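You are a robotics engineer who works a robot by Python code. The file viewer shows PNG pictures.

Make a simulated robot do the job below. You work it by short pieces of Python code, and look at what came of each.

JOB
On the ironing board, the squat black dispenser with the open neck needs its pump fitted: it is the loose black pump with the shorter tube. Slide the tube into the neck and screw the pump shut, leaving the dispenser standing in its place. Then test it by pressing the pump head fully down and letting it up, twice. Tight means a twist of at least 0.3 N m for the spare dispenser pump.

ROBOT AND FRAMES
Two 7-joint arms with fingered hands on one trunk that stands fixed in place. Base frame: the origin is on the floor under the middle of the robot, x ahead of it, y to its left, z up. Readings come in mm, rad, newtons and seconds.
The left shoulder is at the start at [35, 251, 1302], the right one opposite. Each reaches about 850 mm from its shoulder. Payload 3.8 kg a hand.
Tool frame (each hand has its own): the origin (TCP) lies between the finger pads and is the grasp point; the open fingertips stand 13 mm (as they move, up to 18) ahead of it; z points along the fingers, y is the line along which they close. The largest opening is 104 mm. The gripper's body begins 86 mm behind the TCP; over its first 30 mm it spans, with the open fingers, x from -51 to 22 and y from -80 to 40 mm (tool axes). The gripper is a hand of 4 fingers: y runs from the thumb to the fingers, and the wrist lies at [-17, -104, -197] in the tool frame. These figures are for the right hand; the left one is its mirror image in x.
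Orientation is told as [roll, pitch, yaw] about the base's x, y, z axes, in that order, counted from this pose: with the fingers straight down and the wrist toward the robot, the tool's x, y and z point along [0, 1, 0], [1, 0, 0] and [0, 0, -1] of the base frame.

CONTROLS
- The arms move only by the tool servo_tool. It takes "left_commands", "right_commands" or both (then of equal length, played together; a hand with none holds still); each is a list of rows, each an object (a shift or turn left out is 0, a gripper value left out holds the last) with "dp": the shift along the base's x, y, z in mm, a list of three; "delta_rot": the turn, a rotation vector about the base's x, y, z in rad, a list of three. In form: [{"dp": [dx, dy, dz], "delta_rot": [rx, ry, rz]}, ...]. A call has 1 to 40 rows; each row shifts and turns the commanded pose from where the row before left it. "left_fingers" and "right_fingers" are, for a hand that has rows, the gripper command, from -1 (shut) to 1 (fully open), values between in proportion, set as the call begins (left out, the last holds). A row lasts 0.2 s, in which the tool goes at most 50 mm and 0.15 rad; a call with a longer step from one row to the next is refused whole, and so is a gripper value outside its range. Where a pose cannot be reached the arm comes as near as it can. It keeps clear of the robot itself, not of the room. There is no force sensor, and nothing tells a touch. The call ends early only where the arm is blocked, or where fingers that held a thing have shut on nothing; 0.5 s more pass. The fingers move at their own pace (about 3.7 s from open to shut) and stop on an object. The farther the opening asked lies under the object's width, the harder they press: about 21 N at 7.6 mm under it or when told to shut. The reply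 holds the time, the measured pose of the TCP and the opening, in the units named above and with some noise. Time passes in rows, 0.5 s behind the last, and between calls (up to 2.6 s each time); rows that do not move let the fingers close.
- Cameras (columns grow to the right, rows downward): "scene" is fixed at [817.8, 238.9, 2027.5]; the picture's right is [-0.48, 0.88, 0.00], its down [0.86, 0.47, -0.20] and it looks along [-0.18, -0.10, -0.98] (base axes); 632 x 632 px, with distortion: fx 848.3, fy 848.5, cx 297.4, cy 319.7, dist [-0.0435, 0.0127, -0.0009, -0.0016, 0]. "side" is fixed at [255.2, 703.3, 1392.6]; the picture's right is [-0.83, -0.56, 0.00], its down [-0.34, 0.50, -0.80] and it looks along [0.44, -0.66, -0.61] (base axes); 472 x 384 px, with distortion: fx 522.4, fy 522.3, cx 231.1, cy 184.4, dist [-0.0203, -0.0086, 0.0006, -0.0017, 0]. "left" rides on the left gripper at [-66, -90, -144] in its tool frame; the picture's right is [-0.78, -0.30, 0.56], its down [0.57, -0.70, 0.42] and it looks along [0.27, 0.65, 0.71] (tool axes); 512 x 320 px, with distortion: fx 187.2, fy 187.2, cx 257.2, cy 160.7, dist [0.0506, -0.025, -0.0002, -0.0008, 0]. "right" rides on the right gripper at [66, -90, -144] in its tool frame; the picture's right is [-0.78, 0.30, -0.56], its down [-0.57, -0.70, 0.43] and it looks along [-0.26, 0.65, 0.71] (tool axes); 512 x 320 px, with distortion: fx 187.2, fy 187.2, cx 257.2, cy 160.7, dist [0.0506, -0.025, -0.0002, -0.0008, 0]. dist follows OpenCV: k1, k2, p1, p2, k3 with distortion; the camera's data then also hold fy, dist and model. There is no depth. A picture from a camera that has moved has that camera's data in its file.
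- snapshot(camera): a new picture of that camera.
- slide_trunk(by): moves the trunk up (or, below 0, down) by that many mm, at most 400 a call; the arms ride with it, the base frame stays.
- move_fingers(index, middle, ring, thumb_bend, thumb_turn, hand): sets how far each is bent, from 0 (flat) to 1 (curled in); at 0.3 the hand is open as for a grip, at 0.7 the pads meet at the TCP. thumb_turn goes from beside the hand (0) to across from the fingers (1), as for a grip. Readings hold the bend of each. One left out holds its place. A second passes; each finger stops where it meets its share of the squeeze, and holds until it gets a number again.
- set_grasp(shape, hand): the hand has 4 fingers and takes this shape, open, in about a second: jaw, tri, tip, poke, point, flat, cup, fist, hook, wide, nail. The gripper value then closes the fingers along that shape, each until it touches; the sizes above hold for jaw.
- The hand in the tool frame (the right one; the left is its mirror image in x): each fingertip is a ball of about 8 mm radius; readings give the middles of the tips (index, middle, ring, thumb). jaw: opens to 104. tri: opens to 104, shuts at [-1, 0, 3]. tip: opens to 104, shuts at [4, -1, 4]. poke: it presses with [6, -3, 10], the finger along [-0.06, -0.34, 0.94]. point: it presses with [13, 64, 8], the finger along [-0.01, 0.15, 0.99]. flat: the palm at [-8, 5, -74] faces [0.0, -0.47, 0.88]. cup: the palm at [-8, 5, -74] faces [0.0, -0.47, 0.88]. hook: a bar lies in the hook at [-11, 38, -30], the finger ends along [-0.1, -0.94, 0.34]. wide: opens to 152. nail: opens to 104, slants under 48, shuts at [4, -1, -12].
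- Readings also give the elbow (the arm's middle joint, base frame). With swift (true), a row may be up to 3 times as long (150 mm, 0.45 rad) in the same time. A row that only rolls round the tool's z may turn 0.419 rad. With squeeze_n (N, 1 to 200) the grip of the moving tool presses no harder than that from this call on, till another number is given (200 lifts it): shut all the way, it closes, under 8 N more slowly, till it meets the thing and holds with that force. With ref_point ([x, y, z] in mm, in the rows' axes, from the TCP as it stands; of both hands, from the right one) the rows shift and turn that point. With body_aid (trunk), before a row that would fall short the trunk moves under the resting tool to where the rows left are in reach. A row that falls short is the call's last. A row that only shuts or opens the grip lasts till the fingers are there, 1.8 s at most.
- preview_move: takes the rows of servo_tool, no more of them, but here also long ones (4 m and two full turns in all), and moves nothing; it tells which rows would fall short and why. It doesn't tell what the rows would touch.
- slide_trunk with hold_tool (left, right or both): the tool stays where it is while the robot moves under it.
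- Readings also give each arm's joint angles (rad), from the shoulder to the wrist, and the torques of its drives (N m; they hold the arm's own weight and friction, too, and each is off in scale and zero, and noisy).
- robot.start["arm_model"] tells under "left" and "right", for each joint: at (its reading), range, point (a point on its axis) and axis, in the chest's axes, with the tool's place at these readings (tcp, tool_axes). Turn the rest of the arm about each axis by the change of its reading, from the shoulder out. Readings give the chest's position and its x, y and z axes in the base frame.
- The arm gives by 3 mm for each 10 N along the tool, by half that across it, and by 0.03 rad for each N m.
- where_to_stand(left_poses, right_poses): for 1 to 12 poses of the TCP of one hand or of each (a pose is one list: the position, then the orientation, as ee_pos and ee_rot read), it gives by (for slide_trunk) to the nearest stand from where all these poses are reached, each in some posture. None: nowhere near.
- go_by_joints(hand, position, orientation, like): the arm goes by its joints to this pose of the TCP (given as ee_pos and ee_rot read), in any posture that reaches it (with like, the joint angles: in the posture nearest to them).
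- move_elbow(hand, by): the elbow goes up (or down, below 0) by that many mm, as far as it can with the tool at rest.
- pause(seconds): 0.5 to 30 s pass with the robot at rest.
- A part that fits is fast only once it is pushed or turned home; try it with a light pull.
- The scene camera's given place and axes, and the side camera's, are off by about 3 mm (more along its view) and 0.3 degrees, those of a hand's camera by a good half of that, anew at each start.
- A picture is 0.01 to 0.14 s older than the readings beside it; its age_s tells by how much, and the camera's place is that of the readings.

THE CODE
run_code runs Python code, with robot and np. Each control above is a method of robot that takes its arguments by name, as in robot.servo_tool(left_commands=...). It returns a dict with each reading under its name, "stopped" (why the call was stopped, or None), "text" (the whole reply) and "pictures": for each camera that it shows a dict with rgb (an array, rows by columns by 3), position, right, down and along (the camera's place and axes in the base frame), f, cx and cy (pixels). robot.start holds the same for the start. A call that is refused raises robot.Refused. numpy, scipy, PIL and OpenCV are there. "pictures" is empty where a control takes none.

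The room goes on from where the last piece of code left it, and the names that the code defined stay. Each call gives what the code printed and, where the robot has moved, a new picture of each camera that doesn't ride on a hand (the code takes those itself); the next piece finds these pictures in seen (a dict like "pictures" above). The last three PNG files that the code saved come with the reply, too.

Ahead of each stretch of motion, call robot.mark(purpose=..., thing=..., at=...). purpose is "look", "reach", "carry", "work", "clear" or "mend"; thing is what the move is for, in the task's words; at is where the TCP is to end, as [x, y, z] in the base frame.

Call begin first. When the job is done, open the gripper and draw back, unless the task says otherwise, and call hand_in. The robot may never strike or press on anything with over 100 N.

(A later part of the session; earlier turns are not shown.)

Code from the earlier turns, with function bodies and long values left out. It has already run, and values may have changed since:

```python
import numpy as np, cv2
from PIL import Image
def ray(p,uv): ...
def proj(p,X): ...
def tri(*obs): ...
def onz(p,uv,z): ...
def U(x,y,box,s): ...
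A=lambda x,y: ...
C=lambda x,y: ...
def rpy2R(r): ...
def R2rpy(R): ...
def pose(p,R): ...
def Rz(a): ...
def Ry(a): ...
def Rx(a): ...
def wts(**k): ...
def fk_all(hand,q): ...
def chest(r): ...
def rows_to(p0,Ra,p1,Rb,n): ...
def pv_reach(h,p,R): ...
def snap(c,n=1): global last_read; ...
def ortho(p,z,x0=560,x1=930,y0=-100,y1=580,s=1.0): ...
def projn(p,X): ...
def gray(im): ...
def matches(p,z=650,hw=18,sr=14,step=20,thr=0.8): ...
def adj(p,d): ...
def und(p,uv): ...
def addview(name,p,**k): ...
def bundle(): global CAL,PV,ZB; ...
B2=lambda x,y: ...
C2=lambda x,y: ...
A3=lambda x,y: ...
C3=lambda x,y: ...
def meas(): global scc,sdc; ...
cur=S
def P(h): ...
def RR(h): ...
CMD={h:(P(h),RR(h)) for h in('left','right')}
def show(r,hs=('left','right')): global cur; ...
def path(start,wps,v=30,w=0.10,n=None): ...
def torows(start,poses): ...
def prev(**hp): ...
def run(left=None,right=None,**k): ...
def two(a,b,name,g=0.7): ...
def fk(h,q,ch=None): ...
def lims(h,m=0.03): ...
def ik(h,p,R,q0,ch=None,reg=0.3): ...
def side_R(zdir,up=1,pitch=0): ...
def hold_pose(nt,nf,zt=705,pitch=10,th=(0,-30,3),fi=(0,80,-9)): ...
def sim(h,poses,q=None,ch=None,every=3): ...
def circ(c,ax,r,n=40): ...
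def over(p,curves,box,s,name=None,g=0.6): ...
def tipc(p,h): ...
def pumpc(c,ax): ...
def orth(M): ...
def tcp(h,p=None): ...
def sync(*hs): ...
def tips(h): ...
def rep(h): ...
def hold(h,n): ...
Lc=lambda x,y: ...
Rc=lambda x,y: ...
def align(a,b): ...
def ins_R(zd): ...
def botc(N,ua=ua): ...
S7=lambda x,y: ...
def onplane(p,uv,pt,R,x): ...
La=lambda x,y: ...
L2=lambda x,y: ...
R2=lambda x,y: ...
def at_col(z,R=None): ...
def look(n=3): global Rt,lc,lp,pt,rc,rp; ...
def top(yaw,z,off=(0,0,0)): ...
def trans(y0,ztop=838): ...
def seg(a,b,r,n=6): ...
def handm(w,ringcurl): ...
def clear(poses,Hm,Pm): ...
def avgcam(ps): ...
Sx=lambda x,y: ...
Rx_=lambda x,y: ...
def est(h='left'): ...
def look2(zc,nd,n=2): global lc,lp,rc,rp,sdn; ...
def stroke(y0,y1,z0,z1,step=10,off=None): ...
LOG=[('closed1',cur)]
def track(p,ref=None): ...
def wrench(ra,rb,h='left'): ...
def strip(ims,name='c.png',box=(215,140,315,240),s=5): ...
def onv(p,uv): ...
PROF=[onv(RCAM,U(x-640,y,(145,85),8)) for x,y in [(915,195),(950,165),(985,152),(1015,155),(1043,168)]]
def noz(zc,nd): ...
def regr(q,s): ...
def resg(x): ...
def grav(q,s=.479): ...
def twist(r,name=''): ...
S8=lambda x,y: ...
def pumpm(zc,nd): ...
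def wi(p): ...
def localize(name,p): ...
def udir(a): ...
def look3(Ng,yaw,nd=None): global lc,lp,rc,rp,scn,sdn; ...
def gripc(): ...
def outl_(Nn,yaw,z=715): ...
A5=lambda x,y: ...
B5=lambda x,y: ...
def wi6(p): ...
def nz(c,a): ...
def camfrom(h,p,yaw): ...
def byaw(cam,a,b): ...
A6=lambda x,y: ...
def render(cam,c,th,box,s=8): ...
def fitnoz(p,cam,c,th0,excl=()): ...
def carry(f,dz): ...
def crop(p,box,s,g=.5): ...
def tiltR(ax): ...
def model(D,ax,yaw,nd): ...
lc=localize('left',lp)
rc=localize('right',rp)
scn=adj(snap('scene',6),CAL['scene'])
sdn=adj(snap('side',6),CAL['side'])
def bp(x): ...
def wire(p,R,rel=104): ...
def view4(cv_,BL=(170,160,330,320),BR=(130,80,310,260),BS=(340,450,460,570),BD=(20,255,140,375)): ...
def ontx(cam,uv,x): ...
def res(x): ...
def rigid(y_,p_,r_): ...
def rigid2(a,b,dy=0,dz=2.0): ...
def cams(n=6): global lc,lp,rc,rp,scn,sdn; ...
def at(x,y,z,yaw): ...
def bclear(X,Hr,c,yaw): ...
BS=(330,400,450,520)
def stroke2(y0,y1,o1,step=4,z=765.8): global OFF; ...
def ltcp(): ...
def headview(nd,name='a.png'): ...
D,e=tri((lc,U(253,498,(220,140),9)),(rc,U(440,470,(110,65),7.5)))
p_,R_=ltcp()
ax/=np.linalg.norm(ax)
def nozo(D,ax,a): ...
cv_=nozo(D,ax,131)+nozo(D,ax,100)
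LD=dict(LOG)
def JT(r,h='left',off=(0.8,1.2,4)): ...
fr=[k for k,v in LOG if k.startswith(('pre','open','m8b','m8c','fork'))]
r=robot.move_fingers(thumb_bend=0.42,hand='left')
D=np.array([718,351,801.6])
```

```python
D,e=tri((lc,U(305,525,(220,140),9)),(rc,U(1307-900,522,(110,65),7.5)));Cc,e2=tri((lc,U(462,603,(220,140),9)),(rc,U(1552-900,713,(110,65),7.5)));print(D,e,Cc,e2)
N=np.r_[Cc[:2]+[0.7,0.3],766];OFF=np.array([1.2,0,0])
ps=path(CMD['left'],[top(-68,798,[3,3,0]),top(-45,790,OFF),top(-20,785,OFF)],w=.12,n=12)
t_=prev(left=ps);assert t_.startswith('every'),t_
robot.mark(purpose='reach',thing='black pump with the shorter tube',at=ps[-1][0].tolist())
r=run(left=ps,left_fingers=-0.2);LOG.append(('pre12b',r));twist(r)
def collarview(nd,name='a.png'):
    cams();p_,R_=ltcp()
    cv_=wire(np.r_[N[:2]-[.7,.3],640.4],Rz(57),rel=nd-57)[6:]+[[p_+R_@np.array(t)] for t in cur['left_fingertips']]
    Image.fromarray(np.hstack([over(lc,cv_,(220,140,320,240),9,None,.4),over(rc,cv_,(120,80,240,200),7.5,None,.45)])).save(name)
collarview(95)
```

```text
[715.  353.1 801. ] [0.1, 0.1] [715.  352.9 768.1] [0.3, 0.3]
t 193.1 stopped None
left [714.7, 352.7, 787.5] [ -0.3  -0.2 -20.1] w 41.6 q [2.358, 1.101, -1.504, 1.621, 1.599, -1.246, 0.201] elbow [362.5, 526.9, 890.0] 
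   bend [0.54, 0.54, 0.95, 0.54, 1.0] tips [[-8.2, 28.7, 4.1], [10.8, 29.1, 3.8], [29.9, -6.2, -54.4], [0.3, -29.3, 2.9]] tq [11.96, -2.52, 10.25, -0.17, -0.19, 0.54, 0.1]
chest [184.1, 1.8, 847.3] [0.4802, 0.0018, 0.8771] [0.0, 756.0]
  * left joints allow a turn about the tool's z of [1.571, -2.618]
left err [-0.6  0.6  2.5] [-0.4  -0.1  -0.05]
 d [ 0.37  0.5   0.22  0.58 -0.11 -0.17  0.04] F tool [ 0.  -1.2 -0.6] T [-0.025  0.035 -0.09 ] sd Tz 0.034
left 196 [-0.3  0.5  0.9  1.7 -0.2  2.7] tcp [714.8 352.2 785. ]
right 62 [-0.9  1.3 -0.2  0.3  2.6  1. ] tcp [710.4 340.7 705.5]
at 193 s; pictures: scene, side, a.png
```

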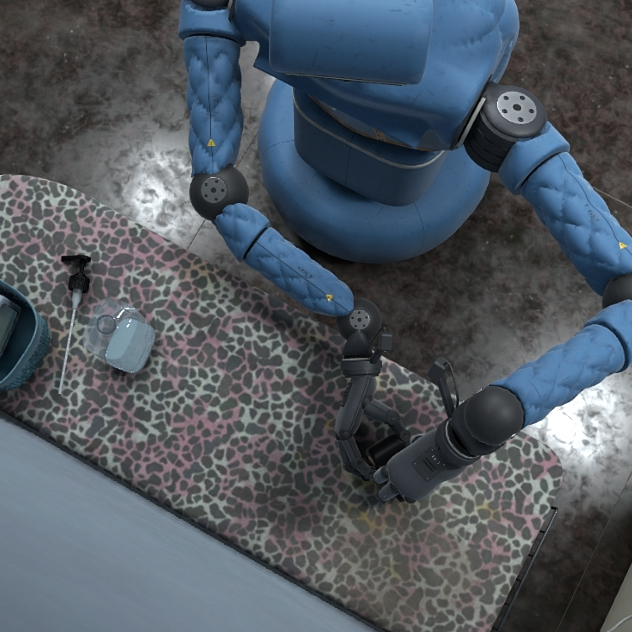

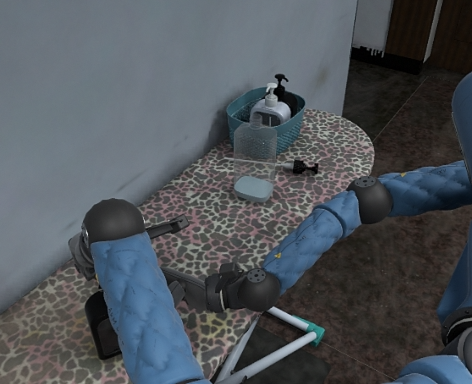

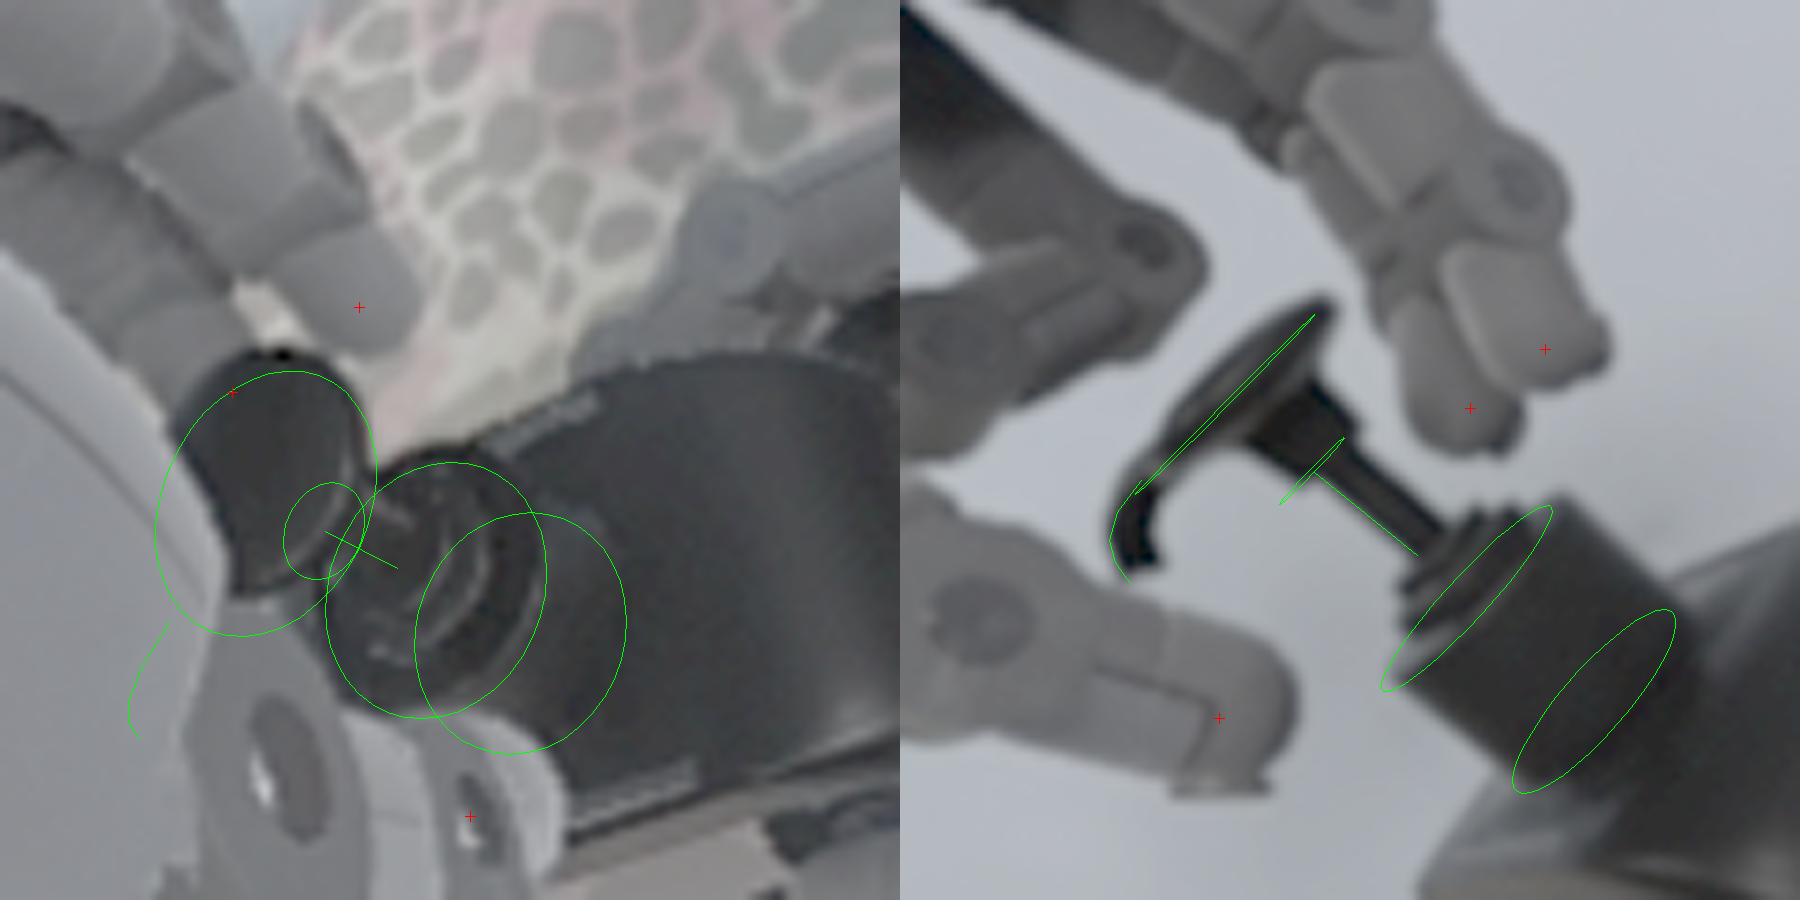

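```python
ref12=dict(l=lc,r=rc)
N=np.array([717.4,352.0,766.])
g=top(-20,783,OFF);g2=top(-20,772,OFF)
ps=path(CMD['left'],[g],n=4)+path(g,[g2],n=6)
robot.mark(purpose='reach',thing='black pump with the shorter tube',at=g2[0].tolist())
r=run(left=ps,left_fingers=-0.66);LOG.append(('12p',r));show(r,['right']);twist(r);gripc()
collarview(95)
```

```text
t 196.6 stopped None
left [716.0, 349.7, 780.4] [  0.   -0.6 -20. ] w 15.4 q [2.337, 1.103, -1.503, 1.63, 1.581, -1.225, 0.208] elbow [362.0, 525.0, 891.4] 
   bend [0.63, 0.65, 0.95, 0.65, 1.0] tips [[-7.9, 16.4, 3.9], [11.1, 15.3, 3.4], [29.9, -6.2, -54.4], [0.4, -17.6, 4.8]] tq [6.58, -3.39, 3.89, -0.18, 0.07, -0.14, -0.07]
chest [182.6, 1.3, 849.1] [0.4789, 0.0015, 0.8779] [0.0, 756.0]
  * left joints allow a turn about the tool's z of [1.571, -2.618]
left err [-1.  -1.2  8.4] [-0.22 -0.59  0.  ]
t 196.6 stopped None
right [710.7, 341.4, 705.6] [ 79.1   0.2 -20.6] w 44.6 q [1.78, -0.403, -1.606, 1.011, -0.131, -0.867, 2.998] elbow [471.8, -98.8, 758.1] 
   bend [0.52, 0.53, 0.54, 0.57, 1.0] tips [[9.8, 31.2, 4.1], [-10.8, 30.8, 4.1], [-32.0, 28.9, 0.6], [-0.4, -35.3, 2.9]] tq [15.81, -3.93, 7.21, 1.8, -0.89, -0.16, -0.03]
chest [182.6, 1.3, 849.1] [0.4789, 0.0015, 0.8779] [0.0, 756.0]
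  * left joints allow a turn about the tool's z of [1.571, -2.618]
 d [-5.05 -0.57 -6.21  0.53  0.16 -0.85 -0.13] F tool [-0.6  2.1 12.4] T [ 0.008 -0.009  0.076] sd Tz 0.034
grip centre [0.7 0.5] 18.1
left 194 [ 0.  -0.7 -2.1  1.  -0.2  1. ] tcp [716.4 350.1 778.8]
right 69 [-1.   1.2 -0.2  0.4  2.6  1. ] tcp [709.8 340.7 705.4]
at 197 s; pictures: scene, side, a.png
```

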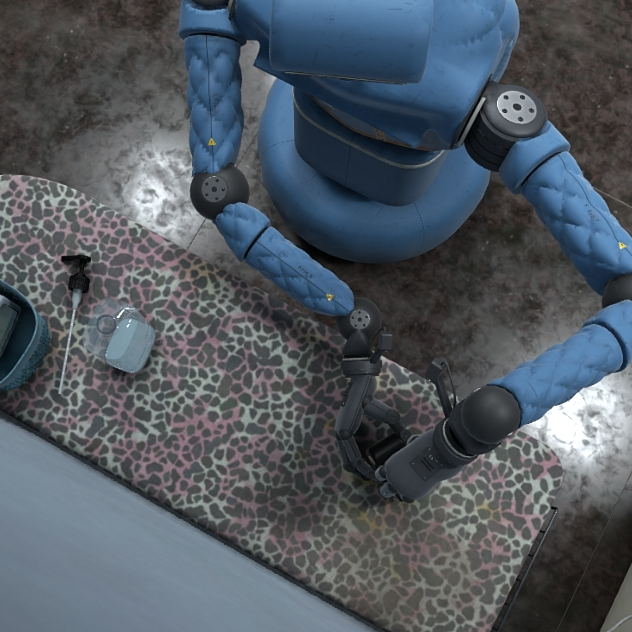

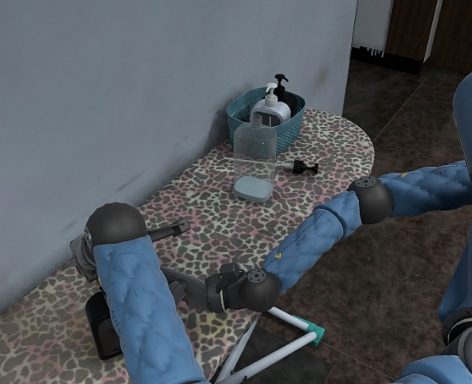

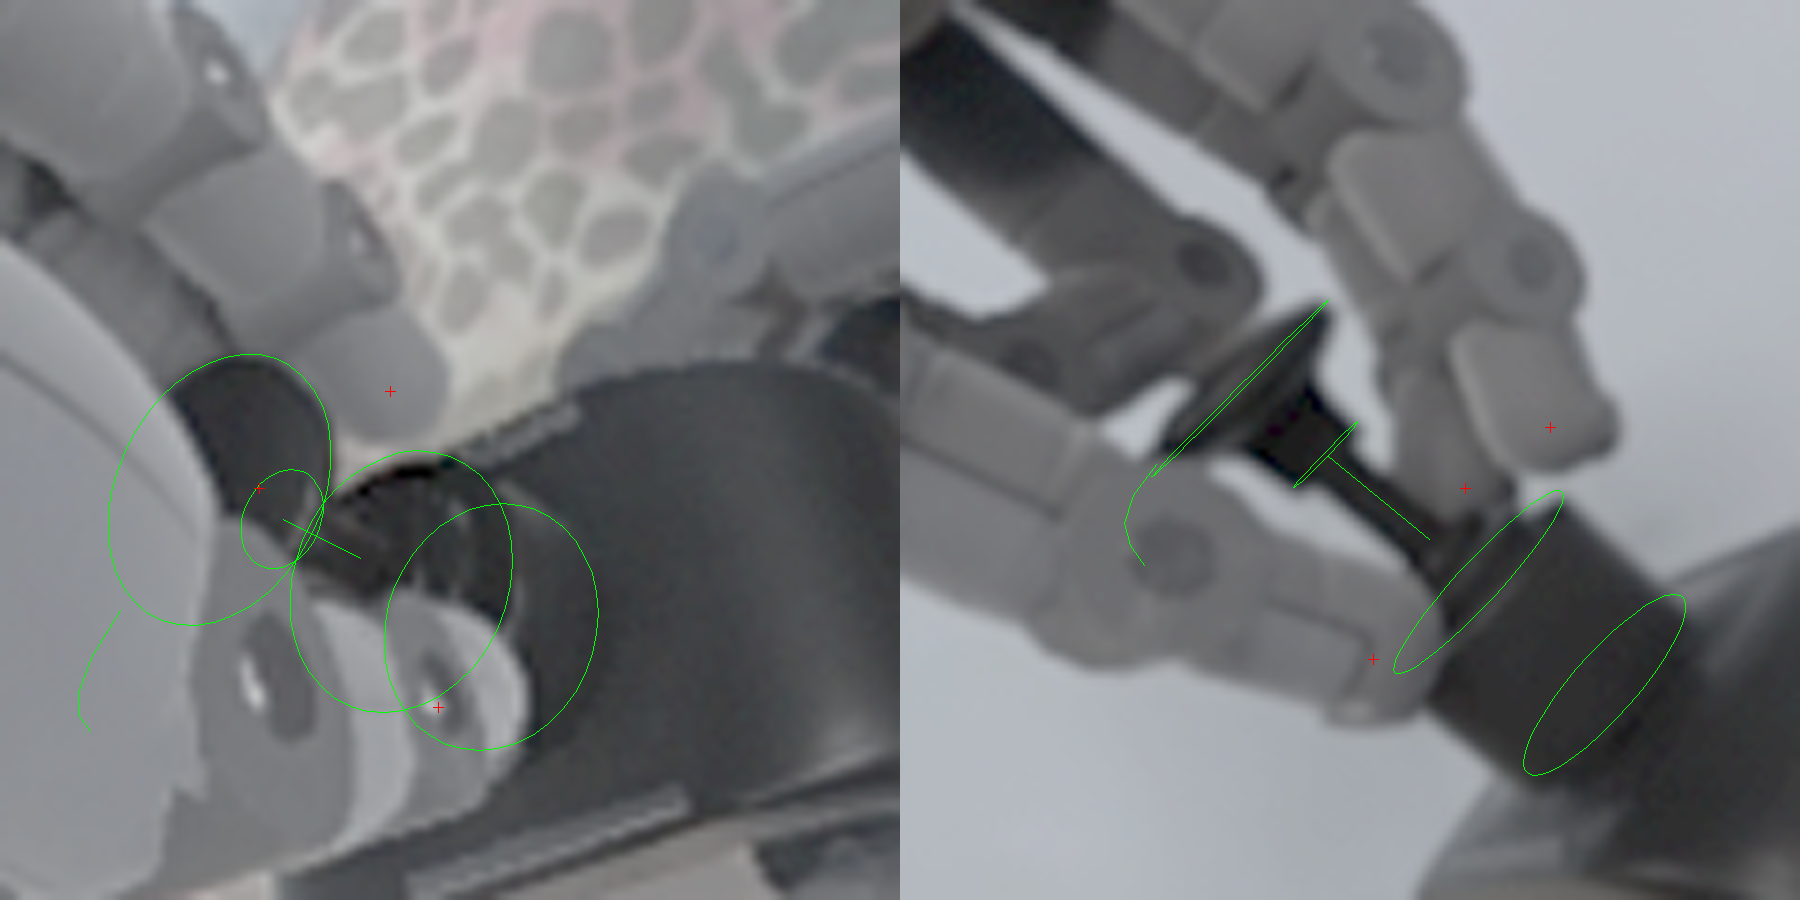

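```python
N=np.array([716.8,353.0,766.])
g2=top(-20,760.5,OFF)
ps=path(CMD['left'],[g2],n=6)+[g2]
robot.mark(purpose='work',thing='black pump with the shorter tube',at=g2[0].tolist())
r=run(left=ps,left_fingers=-1);LOG.append(('12q',r));show(r,['right']);twist(r);gripc()
collarview(95)
```

```text
t 198.5 stopped None
left [716.2, 349.7, 779.9] [  0.1  -1.2 -20.1] w 8.4 q [2.327, 1.105, -1.497, 1.632, 1.576, -1.211, 0.206] elbow [360.2, 523.2, 885.2] 
   bend [0.7, 0.7, 0.97, 0.63, 1.0] tips [[-6.8, 8.1, 3.7], [11.4, 7.9, 3.2], [29.8, -6.7, -59.0], [0.2, -20.4, 3.0]] tq [-1.22, -2.26, -6.03, 0.58, 0.04, -1.77, -0.15]
chest [181.4, -0.3, 848.7] [0.4776, 0.0009, 0.8786] [0.0, 756.0]
  * left joints allow a turn about the tool's z of [1.571, -2.793]
left err [-0.2 -2.2 19.4] [-0.3  -1.17 -0.11]
t 198.5 stopped None
right [710.3, 340.7, 705.1] [ 79.1   0.1 -20.5] w 45.1 q [1.778, -0.407, -1.607, 1.002, -0.134, -0.862, 3.0] elbow [470.9, -92.3, 760.3] 
   bend [0.53, 0.53, 0.54, 0.57, 1.0] tips [[9.5, 30.4, 4.3], [-10.8, 30.8, 4.1], [-32.2, 28.7, -0.1], [-0.4, -35.3, 2.9]] tq [16.65, -2.98, 7.93, 1.62, -1.25, -0.5, 0.32]
chest [181.4, -0.3, 848.7] [0.4776, 0.0009, 0.8786] [0.0, 756.0]
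  * left joints allow a turn about the tool's z of [1.571, -2.793]
 d [-12.86   0.47 -16.16   1.27   0.13  -2.49  -0.21] F tool [-0.2  3.4 31.4] T [-0.064 -0.019 -0.038] sd Tz 0.034
grip centre [ 2.2 -4.8] 15.7
left 192 [ 1.1  0.   1.1 -0.7 -0.1 -0.6] tcp [717.5 349.7 778.2]
right 83 [-1.5  0.2  0.7 -1.9  1.2 -0.3] tcp [709.3 340.9 705.2]
at 198 s; pictures: scene, side, a.png
```

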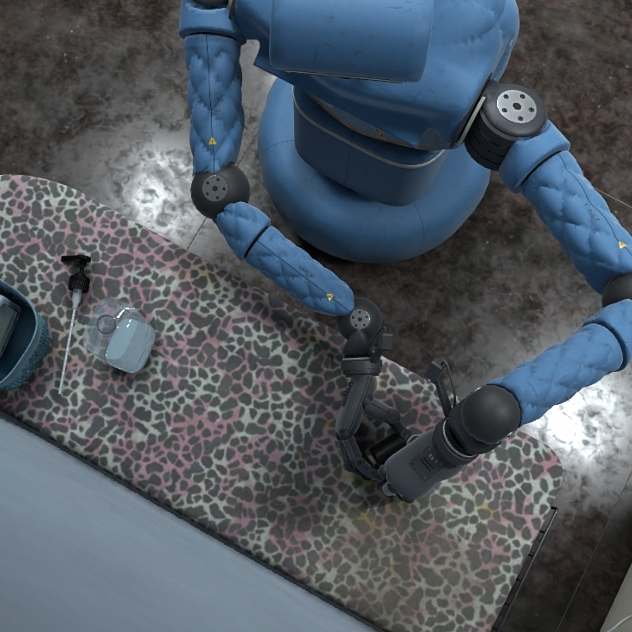

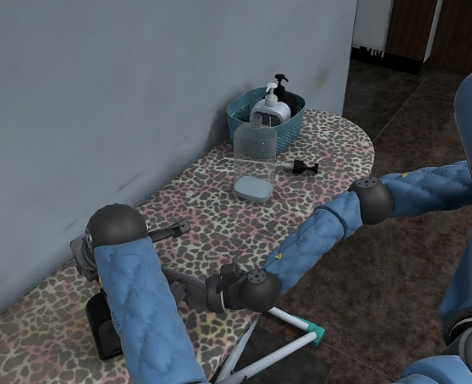

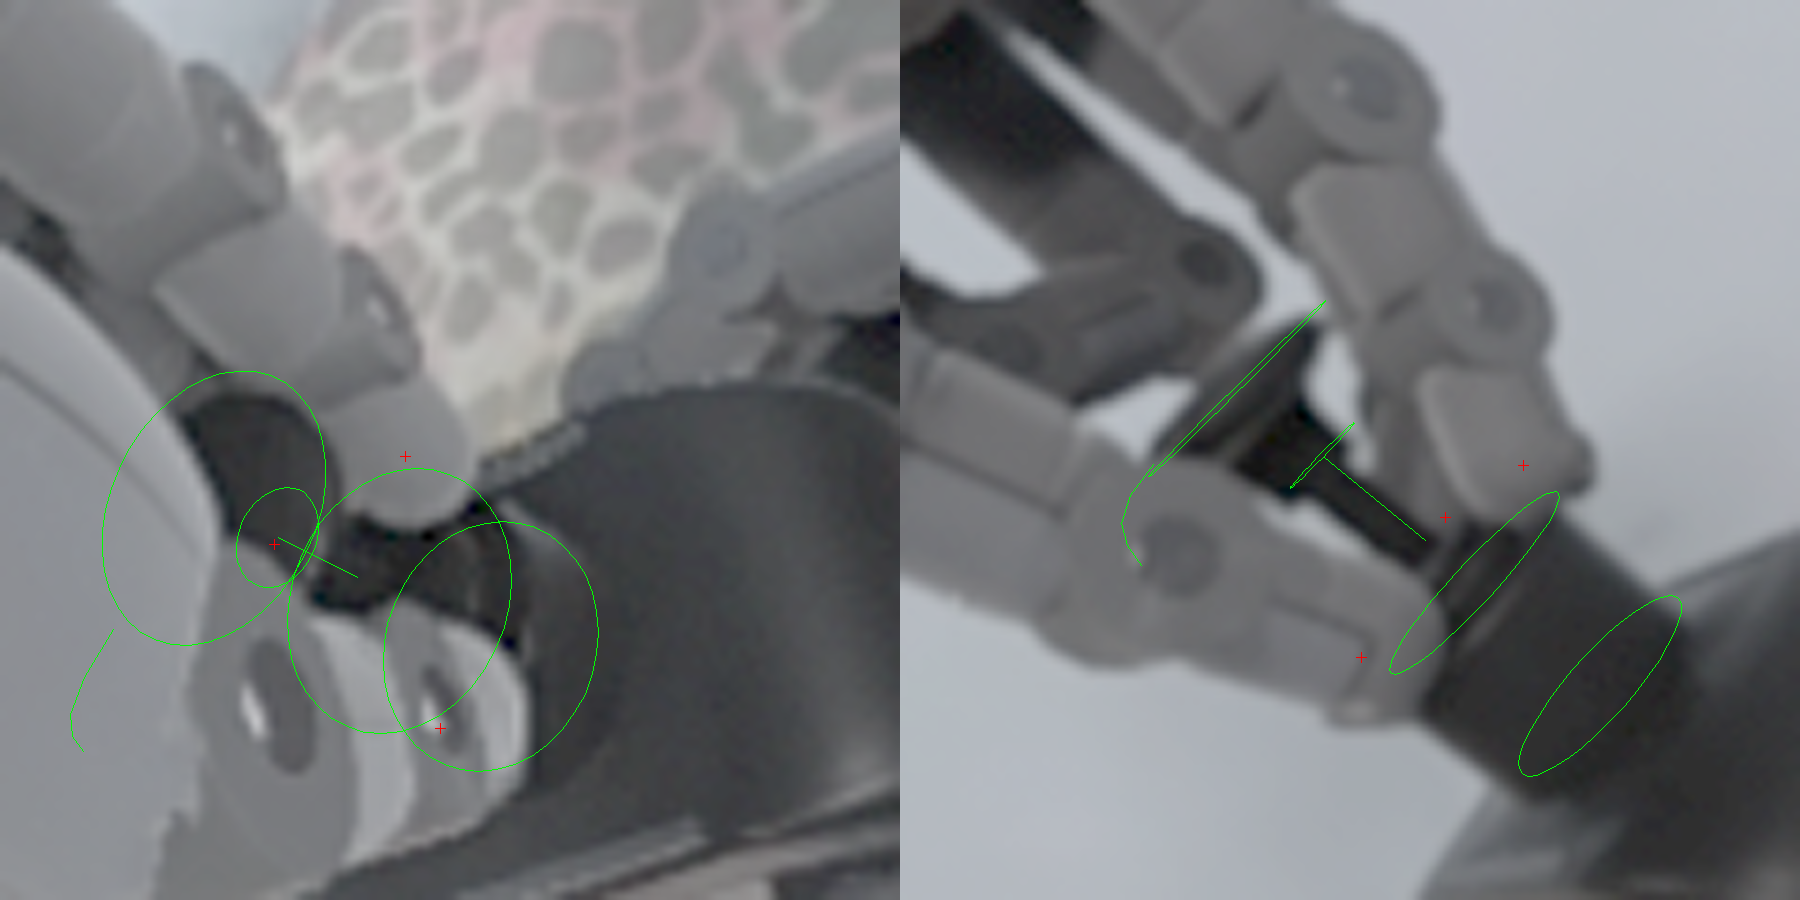

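```python
OFF=np.array([2.2,-4.8,0]);N=CMD['left'][0]+CMD['left'][1]@OFF;print(N)
ZQ=753.5
ps=[top(-20,758.5,OFF),top(-20,755.5,OFF)]+stroke(-20,-44,ZQ,ZQ,step=4)
robot.mark(purpose='work',thing='black pump with the shorter tube',at=[float(x) for x in np.r_[ps[-1][0][:2],778]])
r=run(left=ps);LOG.append(('12a',r));show(r,['right']);twist(r);gripc()
Nk=N.copy();N=np.array([716.8,353.0,766.]);collarview(95);N=Nk
```

```text
[712.63149556 355.58138931 760.5       ]
t 201.0 stopped None
left [715.9, 349.8, 780.2] [  0.3  -1.4 -43.1] w 5.4 q [2.285, 1.063, -1.456, 1.447, 1.862, -1.253, -0.356] elbow [375.3, 517.3, 883.0] 
   bend [0.69, 0.71, 0.99, 0.64, 0.97] tips [[-7.3, 7.8, 4.2], [10.8, 6.2, 3.3], [30.0, -5.8, -58.6], [-6.1, -18.2, 3.3]] tq [-6.24, -3.77, -11.81, 2.49, -0.98, -2.41, -0.39]
chest [181.2, -0.4, 848.3] [0.4779, 0.0008, 0.8784] [0.0, 756.0]
  * left joints allow a turn about the tool's z of [1.222, -3.142]
left err [ 1.3 -0.9 26.7] [-0.78 -1.24  0.86]
t 201.0 stopped None
right [710.5, 340.2, 705.1] [ 79.2  -0.1 -20.7] w 44.8 q [1.78, -0.408, -1.607, 1.002, -0.136, -0.866, 3.0] elbow [467.7, -96.0, 756.6] 
   bend [0.53, 0.53, 0.54, 0.57, 1.0] tips [[9.5, 30.4, 4.3], [-10.8, 30.8, 4.1], [-32.2, 28.7, -0.1], [-0.1, -35.5, 2.3]] tq [18.17, -2.95, 9.14, 2.53, -1.66, -0.39, 0.47]
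chest [181.2, -0.4, 848.3] [0.4779, 0.0008, 0.8784] [0.0, 756.0]
  * left joints allow a turn about the tool's z of [1.222, -3.142]
 d [-18.46  -1.39 -21.73   2.91  -1.39  -3.06  -0.45] F tool [-1.4  5.7 44.2] T [-0.066  0.005  0.177] sd Tz 0.034
grip centre [ 0.7 -4.9] 15.0
left 247 [ 0.6  0.1  0.3 -0.6 -0.2  0.2] tcp [717.3 349.7 778.6]
right 82 [ 0.   0.2 -0.  -1.1  2.8  0. ] tcp [709.5 340.4 705.2]
at 201 s; pictures: scene, side, a.png
```

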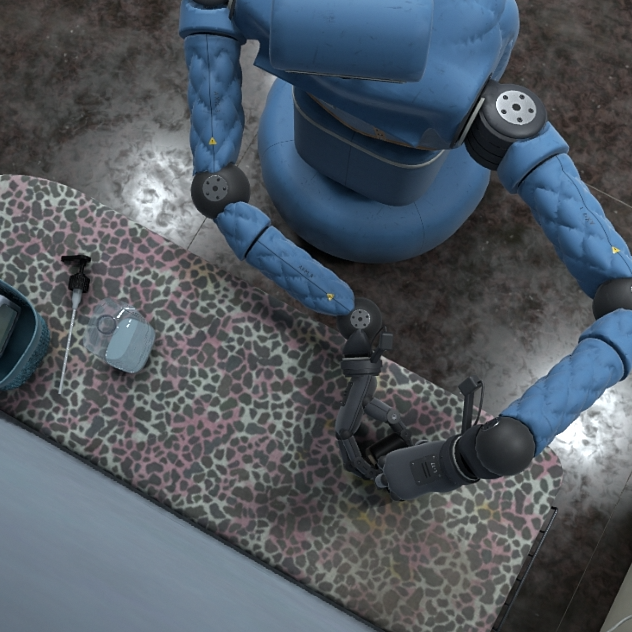

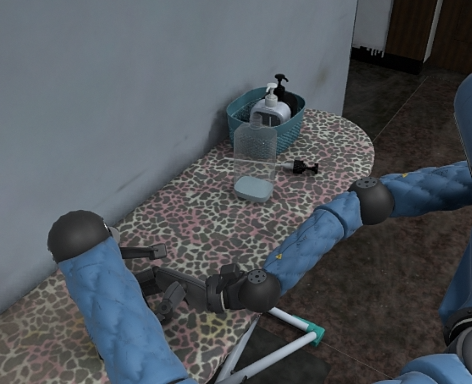

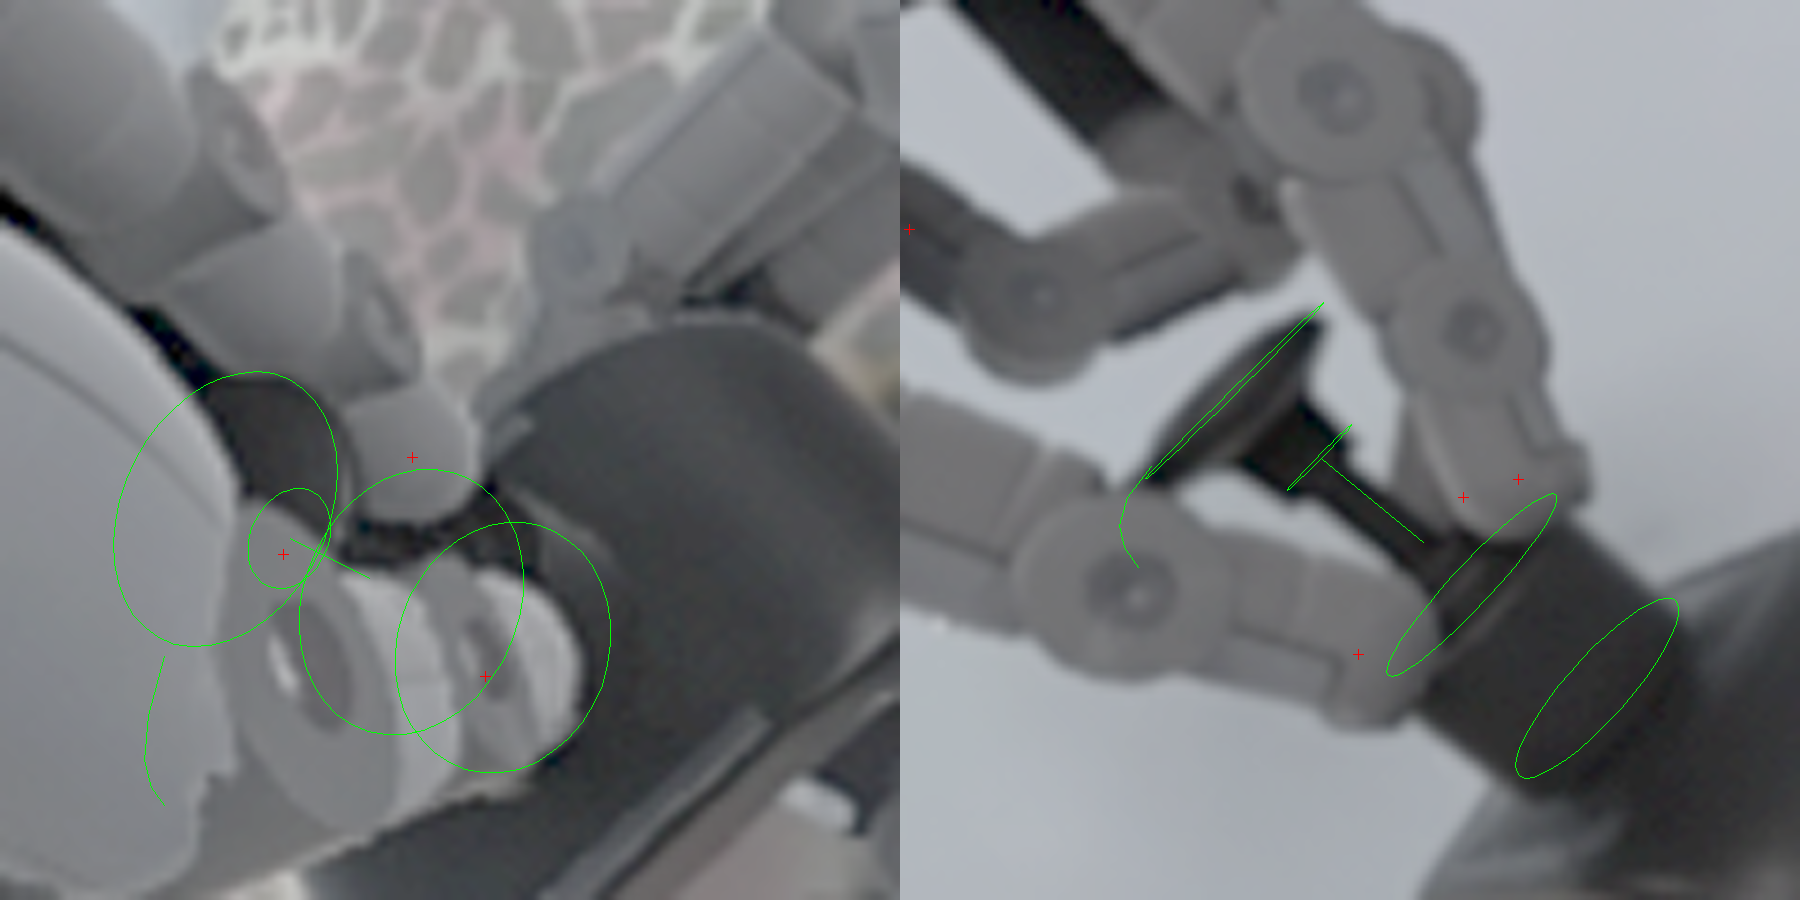

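```python
ps=stroke(-44,-64,ZQ,ZQ,step=3.4)
robot.mark(purpose='work',thing='black pump with the shorter tube',at=[float(x) for x in np.r_[ps[-1][0][:2],778]])
r=run(left=ps);LOG.append(('12b',r));show(r,['right']);twist(r);gripc()
Nk=N.copy();N=np.array([716.8,353.0,766.]);collarview(80);N=Nk
```

```text
t 203.1 stopped None
left [717.6, 348.5, 780.8] [  0.7  -1.5 -63. ] w 2.9 q [2.232, 0.972, -1.382, 1.244, 2.025, -1.422, -0.778] elbow [397.4, 502.3, 879.5] 
   bend [0.68, 0.71, 1.0, 0.65, 0.93] tips [[-7.3, 7.8, 4.2], [11.2, 3.9, 3.9], [30.5, -3.4, -64.5], [-11.9, -17.2, 2.9]] tq [-6.26, -2.13, -11.36, 2.97, -1.48, -3.31, -0.32]
chest [181.8, -0.6, 848.2] [0.4785, 0.0005, 0.8781] [0.0, 756.0]
  * left joints allow a turn about the tool's z of [0.873, -3.491]
left err [ 4.8 -1.8 27.3] [-1.03 -1.28  1.04]
t 203.1 stopped None
right [710.9, 339.6, 705.7] [ 79.1  -0.2 -21.3] w 44.8 q [1.778, -0.408, -1.607, 1.009, -0.138, -0.885, 2.998] elbow [467.7, -96.0, 756.6] 
   bend [0.53, 0.54, 0.55, 0.57, 1.0] tips [[9.5, 30.4, 4.3], [-12.1, 29.2, 5.1], [-32.2, 28.7, -0.1], [0.2, -36.2, 2.5]] tq [18.73, -3.87, 9.86, 2.39, -1.93, 0.13, 0.55]
chest [181.8, -0.6, 848.2] [0.4785, 0.0005, 0.8781] [0.0, 756.0]
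  * left joints allow a turn about the tool's z of [0.873, -3.491]
 d [-19.37  -0.3  -20.73   3.01  -2.22  -3.77  -0.38] F tool [-6.7  0.7 43.5] T [-0.07   0.008  0.255] sd Tz 0.033
grip centre [-0.6 -6.4] 15.6
left 255 [ 0.4 -0.8  0.2 -0.1  0.8 -0.2] tcp [717.6 348.  778.5]
right 85 [-0.3  0.5  0.9 -1.5  1.   0.3] tcp [709.4 339.2 705.2]
at 203 s; pictures: scene, side, a.png
```

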